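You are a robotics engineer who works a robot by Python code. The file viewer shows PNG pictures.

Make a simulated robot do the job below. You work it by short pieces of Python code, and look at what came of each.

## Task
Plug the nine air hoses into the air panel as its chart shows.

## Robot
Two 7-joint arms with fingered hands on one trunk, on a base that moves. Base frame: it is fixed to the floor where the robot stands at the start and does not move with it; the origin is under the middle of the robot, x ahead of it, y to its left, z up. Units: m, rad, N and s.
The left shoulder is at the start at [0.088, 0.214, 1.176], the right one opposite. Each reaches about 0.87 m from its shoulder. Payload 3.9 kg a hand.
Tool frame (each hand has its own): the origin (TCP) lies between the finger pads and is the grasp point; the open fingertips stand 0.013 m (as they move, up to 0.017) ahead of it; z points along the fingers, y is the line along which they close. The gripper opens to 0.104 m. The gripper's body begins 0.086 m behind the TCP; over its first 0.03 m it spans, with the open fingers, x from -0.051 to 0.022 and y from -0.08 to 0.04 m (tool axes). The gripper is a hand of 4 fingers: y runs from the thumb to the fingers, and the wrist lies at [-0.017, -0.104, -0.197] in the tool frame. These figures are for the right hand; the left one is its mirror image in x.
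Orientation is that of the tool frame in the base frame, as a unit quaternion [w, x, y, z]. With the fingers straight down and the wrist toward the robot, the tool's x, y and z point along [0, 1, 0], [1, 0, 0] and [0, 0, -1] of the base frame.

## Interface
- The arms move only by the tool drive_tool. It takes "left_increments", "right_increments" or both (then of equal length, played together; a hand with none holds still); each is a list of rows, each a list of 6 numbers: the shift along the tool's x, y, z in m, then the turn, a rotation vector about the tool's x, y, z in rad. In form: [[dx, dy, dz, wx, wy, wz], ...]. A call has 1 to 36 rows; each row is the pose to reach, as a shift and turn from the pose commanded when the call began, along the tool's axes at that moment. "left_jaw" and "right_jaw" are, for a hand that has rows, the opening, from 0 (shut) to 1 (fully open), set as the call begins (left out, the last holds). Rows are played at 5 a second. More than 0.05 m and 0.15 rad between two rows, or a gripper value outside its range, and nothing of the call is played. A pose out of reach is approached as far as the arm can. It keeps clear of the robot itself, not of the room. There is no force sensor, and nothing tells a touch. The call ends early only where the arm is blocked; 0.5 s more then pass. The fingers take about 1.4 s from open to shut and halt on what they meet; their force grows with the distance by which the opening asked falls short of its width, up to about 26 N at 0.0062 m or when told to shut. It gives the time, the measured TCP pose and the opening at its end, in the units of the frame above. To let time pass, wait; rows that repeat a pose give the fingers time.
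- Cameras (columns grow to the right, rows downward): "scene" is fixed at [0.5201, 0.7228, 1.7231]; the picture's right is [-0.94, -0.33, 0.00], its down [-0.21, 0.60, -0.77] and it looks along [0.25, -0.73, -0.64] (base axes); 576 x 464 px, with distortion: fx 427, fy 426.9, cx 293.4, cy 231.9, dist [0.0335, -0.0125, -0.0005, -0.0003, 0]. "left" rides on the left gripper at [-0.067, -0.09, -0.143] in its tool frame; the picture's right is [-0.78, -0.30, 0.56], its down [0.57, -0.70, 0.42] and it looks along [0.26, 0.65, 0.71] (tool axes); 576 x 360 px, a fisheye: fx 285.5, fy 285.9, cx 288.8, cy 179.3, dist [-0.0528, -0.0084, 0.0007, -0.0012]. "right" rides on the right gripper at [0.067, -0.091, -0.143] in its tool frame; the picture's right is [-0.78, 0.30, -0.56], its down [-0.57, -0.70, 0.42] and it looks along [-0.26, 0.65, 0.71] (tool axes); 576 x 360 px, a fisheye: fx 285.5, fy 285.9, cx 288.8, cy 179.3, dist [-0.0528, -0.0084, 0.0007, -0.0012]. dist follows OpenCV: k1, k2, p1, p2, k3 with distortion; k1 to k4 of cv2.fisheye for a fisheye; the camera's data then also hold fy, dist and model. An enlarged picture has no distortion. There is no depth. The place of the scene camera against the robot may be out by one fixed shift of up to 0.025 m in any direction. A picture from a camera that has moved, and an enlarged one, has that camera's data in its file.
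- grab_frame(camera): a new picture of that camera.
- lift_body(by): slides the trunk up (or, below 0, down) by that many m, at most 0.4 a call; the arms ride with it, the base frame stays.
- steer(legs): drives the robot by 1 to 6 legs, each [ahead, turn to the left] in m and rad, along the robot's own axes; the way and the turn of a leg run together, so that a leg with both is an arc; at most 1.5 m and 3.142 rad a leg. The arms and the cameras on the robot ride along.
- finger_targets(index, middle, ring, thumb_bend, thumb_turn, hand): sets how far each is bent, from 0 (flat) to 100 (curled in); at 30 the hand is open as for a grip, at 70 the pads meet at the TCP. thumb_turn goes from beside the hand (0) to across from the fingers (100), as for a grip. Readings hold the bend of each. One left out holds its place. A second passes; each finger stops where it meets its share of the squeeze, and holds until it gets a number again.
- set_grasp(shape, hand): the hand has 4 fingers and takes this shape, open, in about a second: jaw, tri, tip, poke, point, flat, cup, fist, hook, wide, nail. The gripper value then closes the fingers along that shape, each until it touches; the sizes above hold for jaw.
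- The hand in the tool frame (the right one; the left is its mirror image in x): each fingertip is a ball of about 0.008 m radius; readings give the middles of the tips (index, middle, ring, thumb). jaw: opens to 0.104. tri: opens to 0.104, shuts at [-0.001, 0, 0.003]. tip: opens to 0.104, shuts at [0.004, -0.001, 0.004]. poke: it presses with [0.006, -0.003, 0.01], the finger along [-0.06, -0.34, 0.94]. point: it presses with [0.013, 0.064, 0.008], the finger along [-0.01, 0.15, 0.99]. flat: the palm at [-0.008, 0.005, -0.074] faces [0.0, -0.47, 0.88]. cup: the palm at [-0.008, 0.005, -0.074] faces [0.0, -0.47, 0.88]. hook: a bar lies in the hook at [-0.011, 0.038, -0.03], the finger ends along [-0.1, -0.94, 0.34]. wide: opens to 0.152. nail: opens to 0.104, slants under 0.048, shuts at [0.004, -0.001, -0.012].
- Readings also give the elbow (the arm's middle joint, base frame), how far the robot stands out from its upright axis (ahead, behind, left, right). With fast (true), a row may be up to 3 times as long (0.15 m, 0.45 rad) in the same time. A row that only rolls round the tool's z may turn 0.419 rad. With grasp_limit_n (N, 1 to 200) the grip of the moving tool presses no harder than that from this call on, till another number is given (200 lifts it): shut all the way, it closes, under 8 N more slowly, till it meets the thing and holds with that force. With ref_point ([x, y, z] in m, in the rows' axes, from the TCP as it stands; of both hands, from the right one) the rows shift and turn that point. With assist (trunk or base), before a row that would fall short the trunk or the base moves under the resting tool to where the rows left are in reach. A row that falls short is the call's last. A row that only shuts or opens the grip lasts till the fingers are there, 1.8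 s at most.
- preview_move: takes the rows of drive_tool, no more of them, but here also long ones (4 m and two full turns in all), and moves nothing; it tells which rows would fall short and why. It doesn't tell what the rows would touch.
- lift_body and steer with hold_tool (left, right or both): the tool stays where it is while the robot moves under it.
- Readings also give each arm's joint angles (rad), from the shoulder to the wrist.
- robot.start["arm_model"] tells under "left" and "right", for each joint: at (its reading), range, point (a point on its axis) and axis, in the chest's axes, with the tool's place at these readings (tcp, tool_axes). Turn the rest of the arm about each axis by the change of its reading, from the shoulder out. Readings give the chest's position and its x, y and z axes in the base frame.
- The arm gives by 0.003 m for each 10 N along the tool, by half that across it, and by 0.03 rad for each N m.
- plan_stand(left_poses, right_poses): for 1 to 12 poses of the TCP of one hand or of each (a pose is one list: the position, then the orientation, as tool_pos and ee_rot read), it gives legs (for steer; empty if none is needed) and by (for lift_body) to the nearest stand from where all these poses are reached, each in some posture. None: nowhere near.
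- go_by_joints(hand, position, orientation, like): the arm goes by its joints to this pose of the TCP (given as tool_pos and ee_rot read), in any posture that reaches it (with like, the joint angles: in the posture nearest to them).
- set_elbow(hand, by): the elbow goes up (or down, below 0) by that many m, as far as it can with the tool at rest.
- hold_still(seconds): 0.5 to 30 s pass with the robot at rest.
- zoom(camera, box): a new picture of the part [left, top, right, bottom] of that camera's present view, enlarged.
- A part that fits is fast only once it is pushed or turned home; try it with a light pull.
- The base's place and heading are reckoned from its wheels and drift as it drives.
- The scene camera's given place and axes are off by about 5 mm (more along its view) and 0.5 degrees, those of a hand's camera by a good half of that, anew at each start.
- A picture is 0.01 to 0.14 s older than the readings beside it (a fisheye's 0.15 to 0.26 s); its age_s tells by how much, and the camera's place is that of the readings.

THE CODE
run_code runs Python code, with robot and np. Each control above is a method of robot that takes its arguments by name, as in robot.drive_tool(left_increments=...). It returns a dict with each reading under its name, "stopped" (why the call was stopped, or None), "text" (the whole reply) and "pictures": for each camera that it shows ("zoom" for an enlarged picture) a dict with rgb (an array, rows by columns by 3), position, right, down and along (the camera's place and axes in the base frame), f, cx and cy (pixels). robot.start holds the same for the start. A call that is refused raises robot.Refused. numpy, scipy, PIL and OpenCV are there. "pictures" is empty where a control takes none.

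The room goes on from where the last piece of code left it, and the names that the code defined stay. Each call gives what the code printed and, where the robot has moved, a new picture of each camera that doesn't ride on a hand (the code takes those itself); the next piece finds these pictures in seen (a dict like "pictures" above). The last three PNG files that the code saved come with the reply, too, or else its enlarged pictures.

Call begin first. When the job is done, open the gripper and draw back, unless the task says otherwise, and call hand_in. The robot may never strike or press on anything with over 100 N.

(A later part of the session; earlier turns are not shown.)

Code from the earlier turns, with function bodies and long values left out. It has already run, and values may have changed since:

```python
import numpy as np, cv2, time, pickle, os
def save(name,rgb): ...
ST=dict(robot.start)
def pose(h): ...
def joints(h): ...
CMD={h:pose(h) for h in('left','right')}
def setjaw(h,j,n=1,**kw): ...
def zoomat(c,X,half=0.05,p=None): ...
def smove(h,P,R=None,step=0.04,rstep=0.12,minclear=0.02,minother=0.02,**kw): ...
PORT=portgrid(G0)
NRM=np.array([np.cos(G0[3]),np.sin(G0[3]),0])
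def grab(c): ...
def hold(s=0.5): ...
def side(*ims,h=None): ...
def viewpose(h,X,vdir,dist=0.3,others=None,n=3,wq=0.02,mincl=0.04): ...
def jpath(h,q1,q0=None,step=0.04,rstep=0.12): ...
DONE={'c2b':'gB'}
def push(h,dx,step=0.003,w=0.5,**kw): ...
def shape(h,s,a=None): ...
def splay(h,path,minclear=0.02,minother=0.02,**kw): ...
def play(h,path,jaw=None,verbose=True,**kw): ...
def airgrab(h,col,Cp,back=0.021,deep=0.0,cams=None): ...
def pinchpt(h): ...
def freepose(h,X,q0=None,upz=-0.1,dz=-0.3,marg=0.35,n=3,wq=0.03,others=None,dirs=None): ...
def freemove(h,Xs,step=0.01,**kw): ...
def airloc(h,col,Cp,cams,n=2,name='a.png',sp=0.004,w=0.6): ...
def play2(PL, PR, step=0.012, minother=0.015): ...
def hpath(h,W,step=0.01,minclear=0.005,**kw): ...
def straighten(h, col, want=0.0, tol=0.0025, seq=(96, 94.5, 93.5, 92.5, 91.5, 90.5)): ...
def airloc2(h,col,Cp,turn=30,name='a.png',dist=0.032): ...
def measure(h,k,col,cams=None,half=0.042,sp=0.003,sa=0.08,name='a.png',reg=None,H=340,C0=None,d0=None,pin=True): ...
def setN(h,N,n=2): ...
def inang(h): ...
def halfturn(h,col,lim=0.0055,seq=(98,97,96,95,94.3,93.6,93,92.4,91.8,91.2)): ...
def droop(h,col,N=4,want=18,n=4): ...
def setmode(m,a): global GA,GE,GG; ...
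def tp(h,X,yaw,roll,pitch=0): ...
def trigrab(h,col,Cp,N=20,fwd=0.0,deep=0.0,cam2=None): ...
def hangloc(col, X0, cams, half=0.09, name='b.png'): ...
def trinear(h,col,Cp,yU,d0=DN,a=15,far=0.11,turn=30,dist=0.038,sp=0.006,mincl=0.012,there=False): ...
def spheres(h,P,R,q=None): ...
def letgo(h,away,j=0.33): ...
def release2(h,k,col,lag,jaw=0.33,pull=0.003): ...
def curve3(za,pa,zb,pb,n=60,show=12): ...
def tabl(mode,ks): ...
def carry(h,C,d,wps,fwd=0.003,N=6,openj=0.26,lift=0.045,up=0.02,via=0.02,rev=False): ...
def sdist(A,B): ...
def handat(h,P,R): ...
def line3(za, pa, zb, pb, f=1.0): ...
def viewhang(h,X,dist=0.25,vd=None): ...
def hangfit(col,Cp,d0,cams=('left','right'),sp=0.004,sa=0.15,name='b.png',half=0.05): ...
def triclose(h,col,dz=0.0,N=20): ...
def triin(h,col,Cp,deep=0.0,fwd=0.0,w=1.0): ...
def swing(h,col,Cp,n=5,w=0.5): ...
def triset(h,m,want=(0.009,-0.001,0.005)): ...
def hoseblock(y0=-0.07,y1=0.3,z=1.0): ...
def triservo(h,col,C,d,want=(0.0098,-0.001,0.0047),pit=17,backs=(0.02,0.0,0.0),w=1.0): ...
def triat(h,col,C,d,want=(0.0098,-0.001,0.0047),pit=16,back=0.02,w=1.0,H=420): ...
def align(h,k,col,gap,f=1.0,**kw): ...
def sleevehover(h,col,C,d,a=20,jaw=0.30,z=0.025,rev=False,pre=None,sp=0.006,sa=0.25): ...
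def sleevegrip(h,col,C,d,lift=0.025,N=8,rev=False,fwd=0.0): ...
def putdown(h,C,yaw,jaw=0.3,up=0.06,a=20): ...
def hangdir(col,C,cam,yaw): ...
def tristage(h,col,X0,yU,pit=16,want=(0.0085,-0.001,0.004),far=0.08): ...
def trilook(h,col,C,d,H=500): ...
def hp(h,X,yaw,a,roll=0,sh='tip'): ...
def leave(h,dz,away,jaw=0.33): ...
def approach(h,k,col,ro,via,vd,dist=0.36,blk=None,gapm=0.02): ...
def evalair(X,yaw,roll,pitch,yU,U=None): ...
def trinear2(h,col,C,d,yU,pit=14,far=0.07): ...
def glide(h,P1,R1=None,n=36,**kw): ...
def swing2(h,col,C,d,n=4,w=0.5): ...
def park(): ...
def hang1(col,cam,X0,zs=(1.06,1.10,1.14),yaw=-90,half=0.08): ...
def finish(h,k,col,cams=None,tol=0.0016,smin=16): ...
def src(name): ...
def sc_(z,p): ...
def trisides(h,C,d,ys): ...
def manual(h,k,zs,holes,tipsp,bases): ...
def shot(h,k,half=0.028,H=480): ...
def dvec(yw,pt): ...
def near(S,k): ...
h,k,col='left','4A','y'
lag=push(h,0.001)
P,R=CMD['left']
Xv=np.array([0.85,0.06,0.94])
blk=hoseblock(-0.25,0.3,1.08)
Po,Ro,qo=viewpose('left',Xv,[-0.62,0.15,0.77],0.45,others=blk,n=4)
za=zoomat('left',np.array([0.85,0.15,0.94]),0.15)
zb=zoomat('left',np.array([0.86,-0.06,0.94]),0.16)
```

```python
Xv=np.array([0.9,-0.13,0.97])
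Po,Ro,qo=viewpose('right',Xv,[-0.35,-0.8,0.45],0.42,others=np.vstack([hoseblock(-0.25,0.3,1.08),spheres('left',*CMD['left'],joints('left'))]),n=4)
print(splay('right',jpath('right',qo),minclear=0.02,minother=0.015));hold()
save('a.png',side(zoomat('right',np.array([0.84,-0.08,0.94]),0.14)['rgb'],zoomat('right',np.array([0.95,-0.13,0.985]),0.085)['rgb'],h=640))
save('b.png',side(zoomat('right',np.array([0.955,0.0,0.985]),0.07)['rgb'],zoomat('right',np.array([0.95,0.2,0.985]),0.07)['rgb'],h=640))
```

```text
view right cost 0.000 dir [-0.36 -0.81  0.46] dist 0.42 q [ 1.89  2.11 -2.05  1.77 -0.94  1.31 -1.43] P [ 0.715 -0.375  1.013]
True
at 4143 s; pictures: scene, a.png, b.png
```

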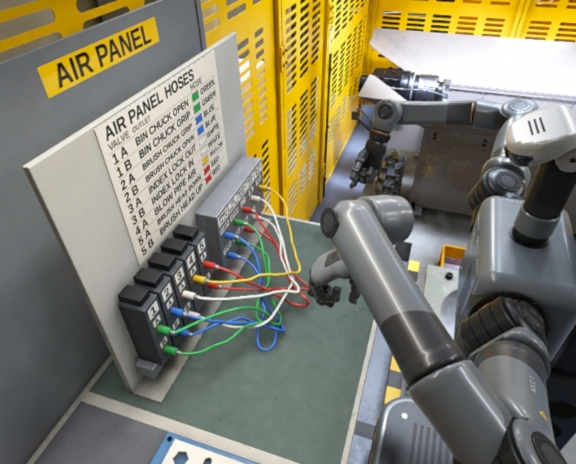

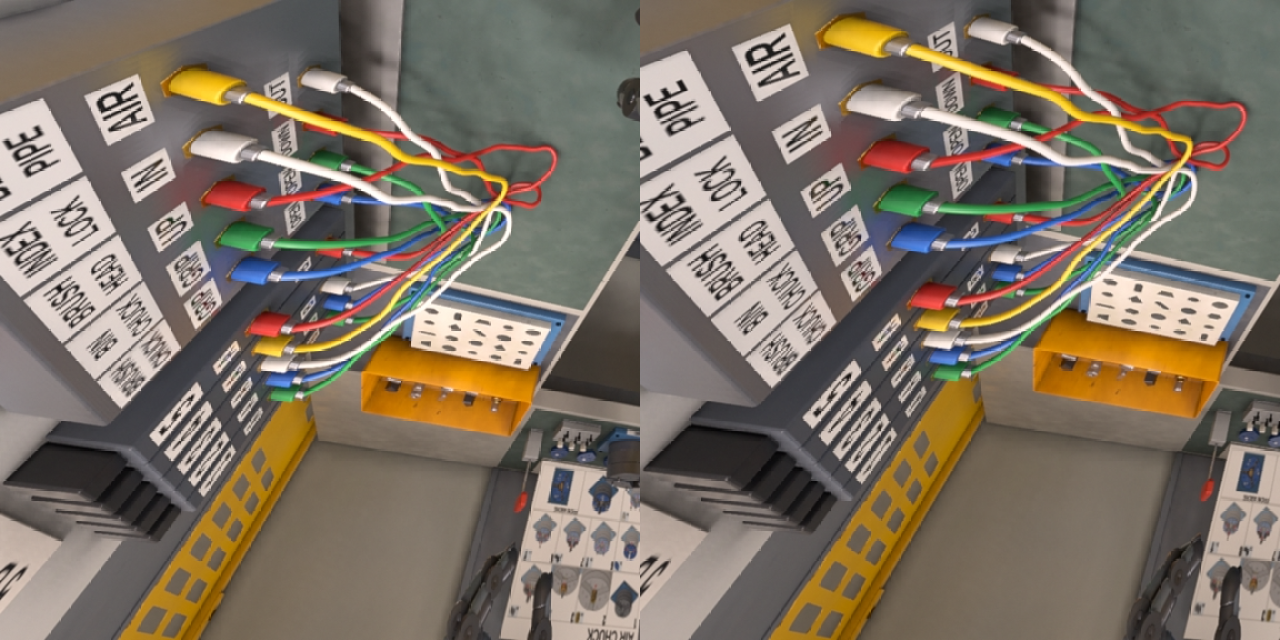

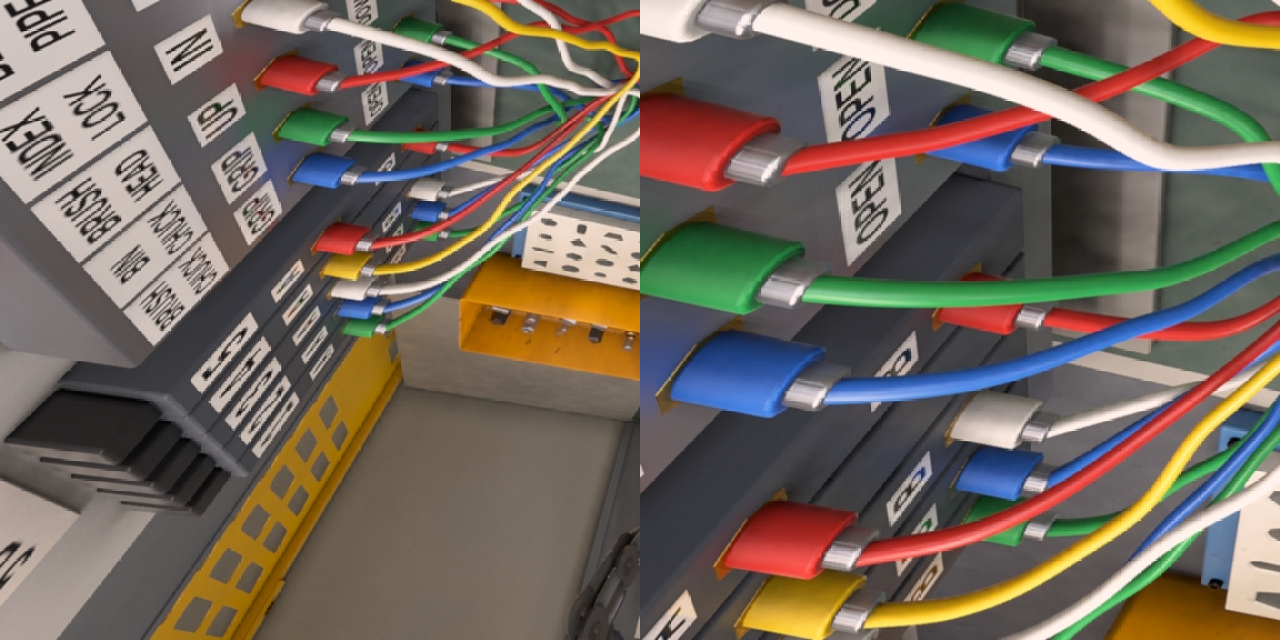

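```python
blk=hoseblock(-0.25,0.3,1.08)
Po,Ro,qo=viewpose('left',np.array([0.96,0.2,0.985]),[-0.3,0.45,0.84],0.42,others=np.vstack([blk,spheres('right',*CMD['right'],joints('right'))]),n=4)
print(splay('left',jpath('left',qo),minclear=0.02,minother=0.015))
Po,Ro,qo=viewpose('right',np.array([0.965,-0.12,0.985]),[-0.3,-0.45,0.84],0.42,others=np.vstack([blk,spheres('left',*CMD['left'],joints('left'))]),n=4)
print(splay('right',jpath('right',qo),minclear=0.02,minother=0.015));hold()
def sheet(cam,keys,name):
    ims=[]
    for k_ in keys:
        im=cv2.resize(zoomat(cam,PORT[k_]-NRM*0.012,0.03)['rgb'],(260,260),interpolation=cv2.INTER_AREA).copy();cv2.putText(im,k_,(5,24),cv2.FONT_HERSHEY_SIMPLEX,0.8,(255,0,255),2);ims.append(im)
    while len(ims)<10: ims.append(np.zeros_like(ims[0]))
    save(name,np.vstack([np.hstack(ims[:5]),np.hstack(ims[5:])]))
sheet('left',['1A','2A','3A','4A','5A','1B','2B','3B','5B'],'a.png')
sheet('right',['c1t','c2t','c3t','c4t','c5t','c1b','c2b','c3b','c4b'],'b.png')
save('o.png',zoomat('right',np.array([0.85,-0.06,0.94]),0.13)['rgb'])
```

```text
view left cost 0.000 dir [-0.3   0.45  0.84] dist 0.42 q [ 1.98  1.71 -1.73  1.36 -1.3   1.4  -1.94] P [0.843 0.409 1.158]
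True
view right cost 0.000 dir [-0.3  -0.45  0.84] dist 0.42 q [ 1.98  1.66 -1.78  1.58 -0.84  1.23 -1.43] P [ 0.832 -0.226  1.177]
True
at 4148 s; pictures: scene, a.png, b.png, o.png
```

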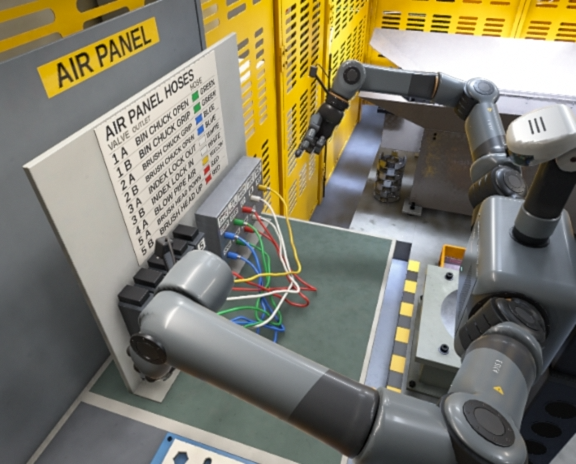

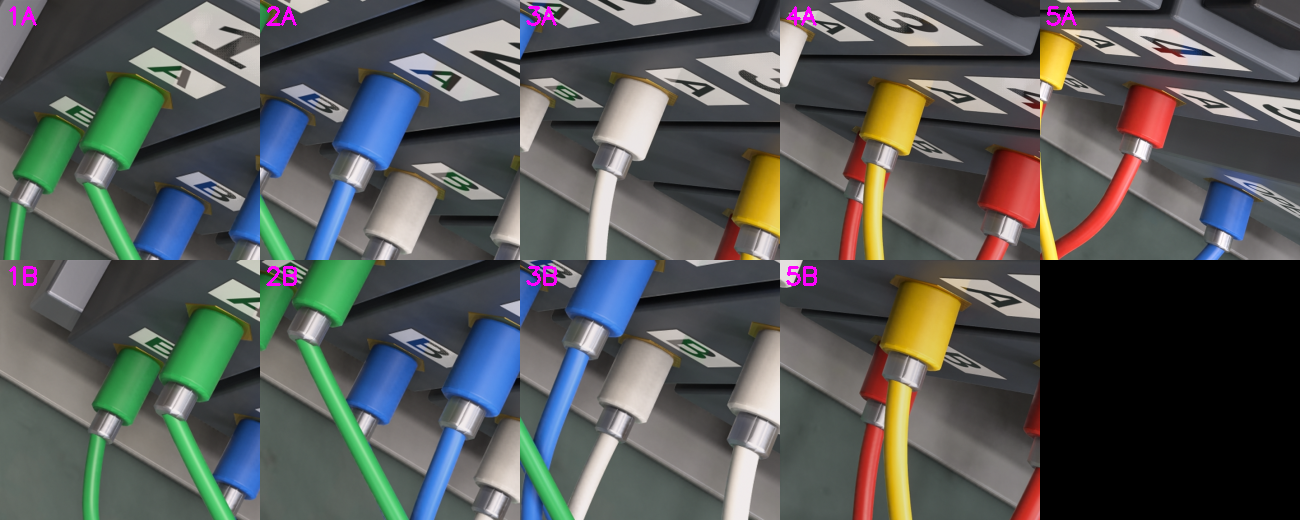

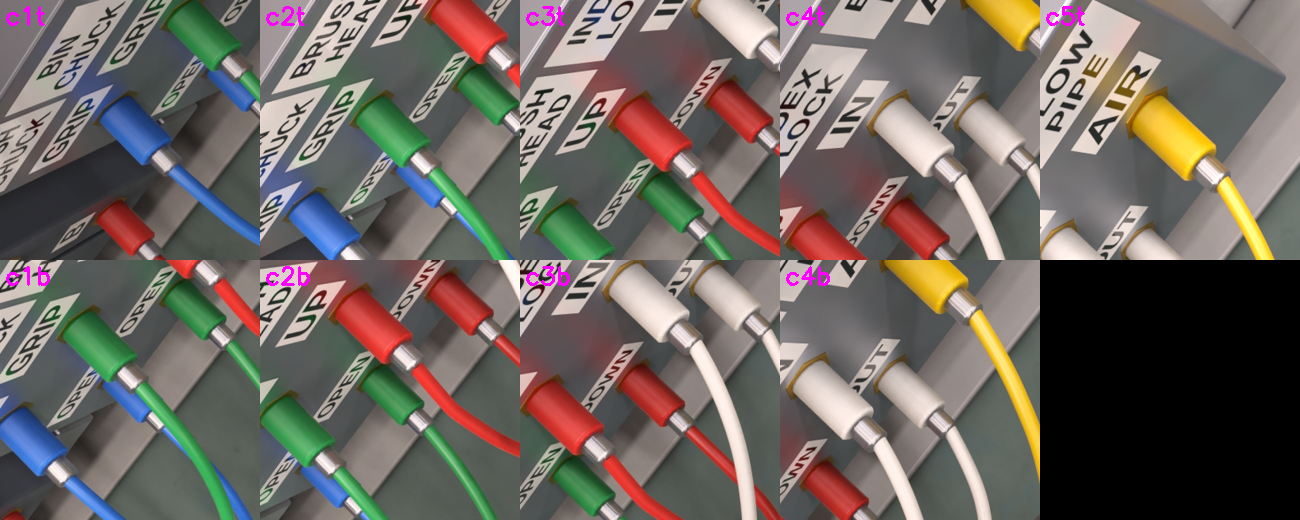

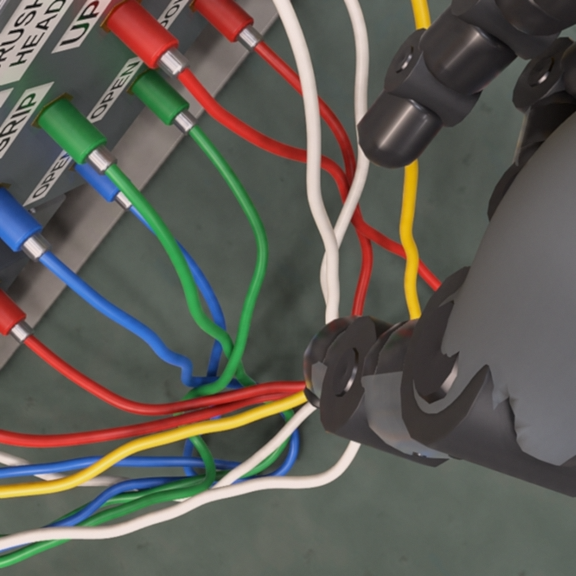

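```python
Xr=np.array([0.85,-0.10,0.925])
z1=zoomat('left',Xr,0.09)['rgb']
Po,Ro,qo=viewpose('right',Xr,[-0.75,-0.45,0.35],0.36,others=np.vstack([hoseblock(-0.25,0.3,1.08),spheres('left',*CMD['left'],joints('left'))]),n=4)
print(splay('right',jpath('right',qo),minclear=0.02,minother=0.015));hold()
save('a.png',side(zoomat('scene',Xr,0.1)['rgb'],zoomat('right',Xr,0.11)['rgb'],h=600))
save('b.png',side(z1,zoomat('right',np.array([0.85,0.05,0.93]),0.11)['rgb'],h=600))
```

```text
view right cost 0.024 dir [-0.67 -0.52  0.53] dist 0.34 q [ 1.72  2.28 -2.01  2.3  -1.48  0.82 -2.14] P [ 0.648 -0.286  0.926]
True
at 4152 s; pictures: scene, a.png, b.png
```

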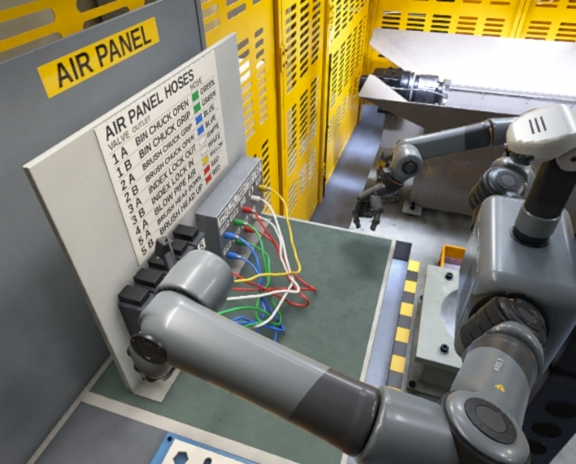

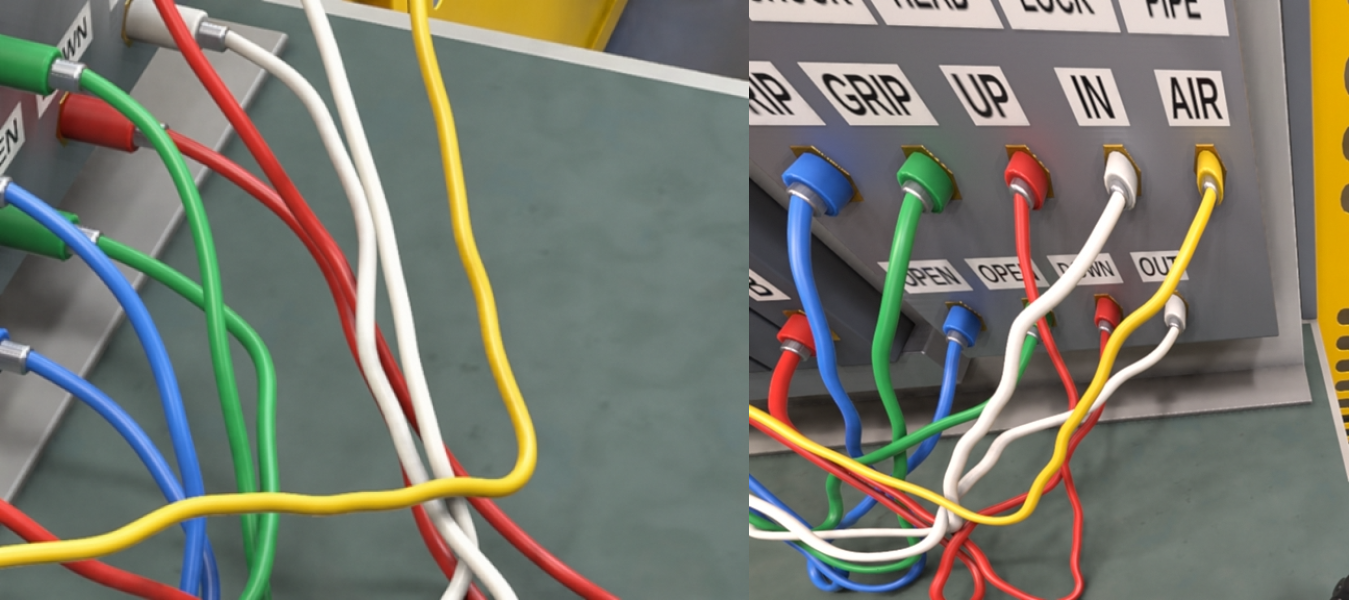

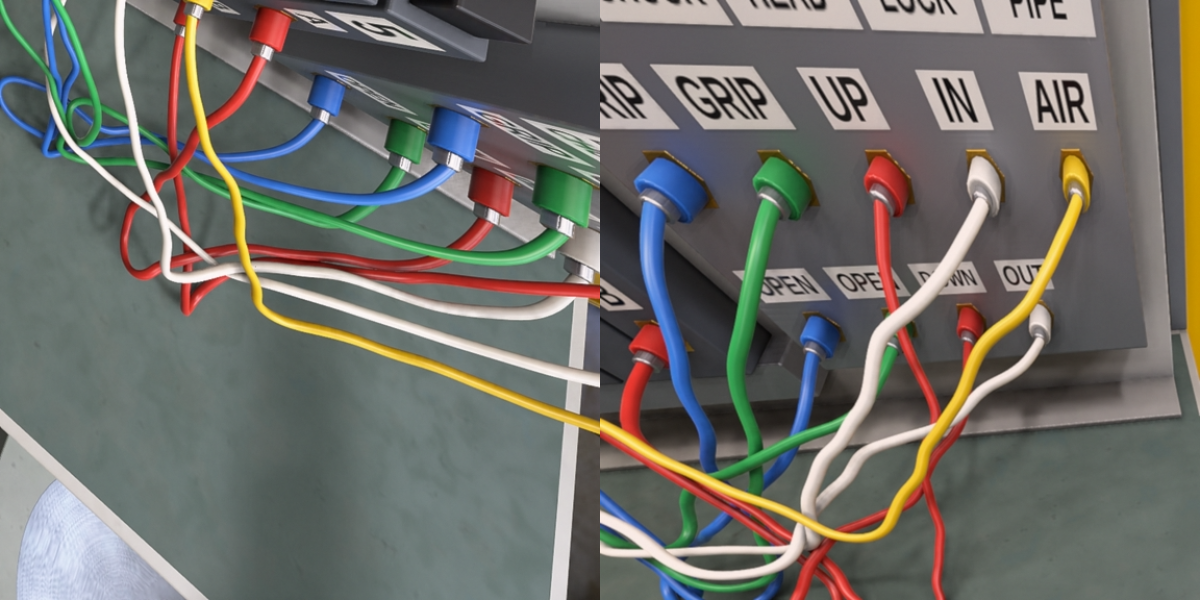

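```python
P,R=CMD['right'];smove('right',P+np.array([0.0,-0.03,0.15]),R,minother=0.012)
P,R=CMD['left'];smove('left',P+np.array([-0.08,0.02,0.03]),R,minother=0.012)
park()
for h_ in ('left','right'): shape(h_,'jaw');setjaw(h_,1.0)
hold(4.0)
print({h_:(pose(h_)[0].round(2),ST[h_+'_gripper_width']) for h_ in ('left','right')},len(DONE))
s0=robot.start['pictures']['scene']['rgb'];s1=grab('scene')['rgb']
save('a.png',side(s0,s1,h=464));save('b.png',zoomat('scene',np.array([0.88,0.03,0.96]),0.24)['rgb']);save('o.png',side(zoomat('scene',np.array([0.95,0.2,0.99]),0.11)['rgb'],zoomat('scene',np.array([0.95,-0.12,0.99]),0.11)['rgb'],h=450))
```

```text
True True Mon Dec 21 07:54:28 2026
{'left': (array([0.66, 0.47, 1.06]), 0.1038), 'right': (array([ 0.66, -0.47,  1.06]), 0.0942)} 18
at 4169 s; pictures: scene, a.png, b.png, o.png
```

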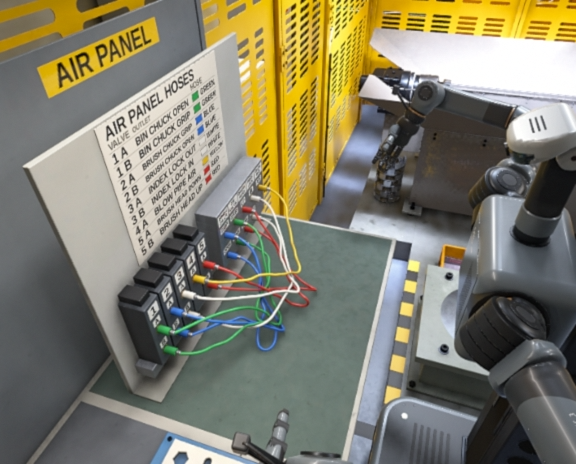

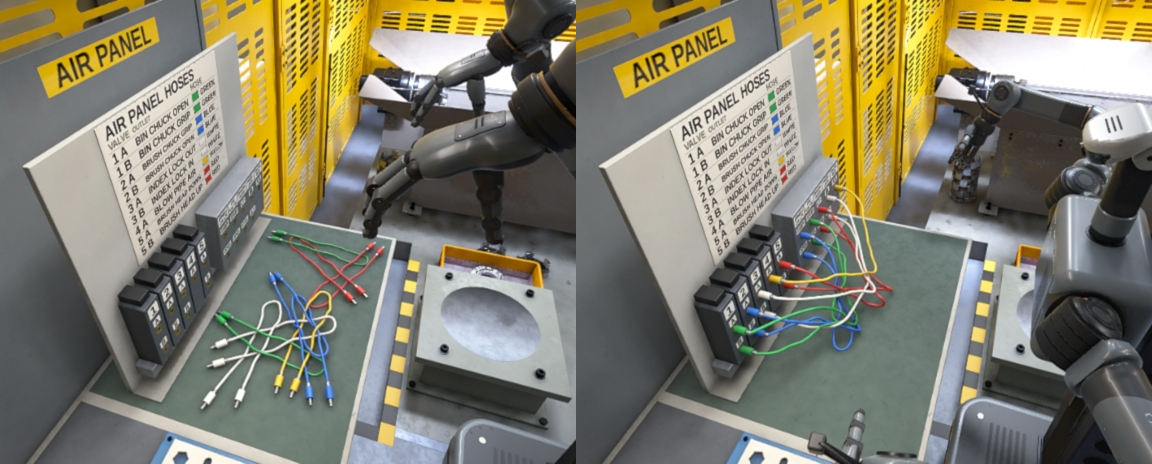

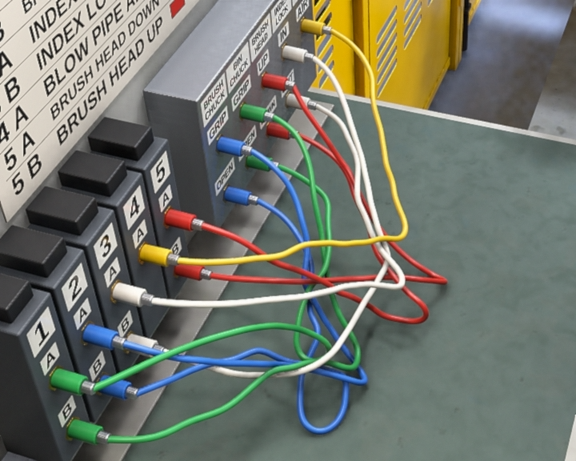

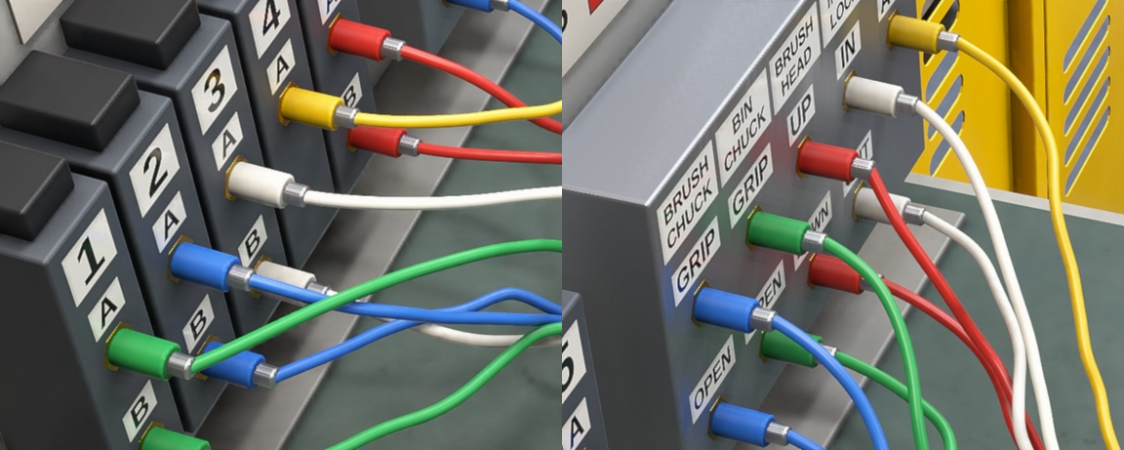

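Request:
hand_in()

```text
Handed in.
```

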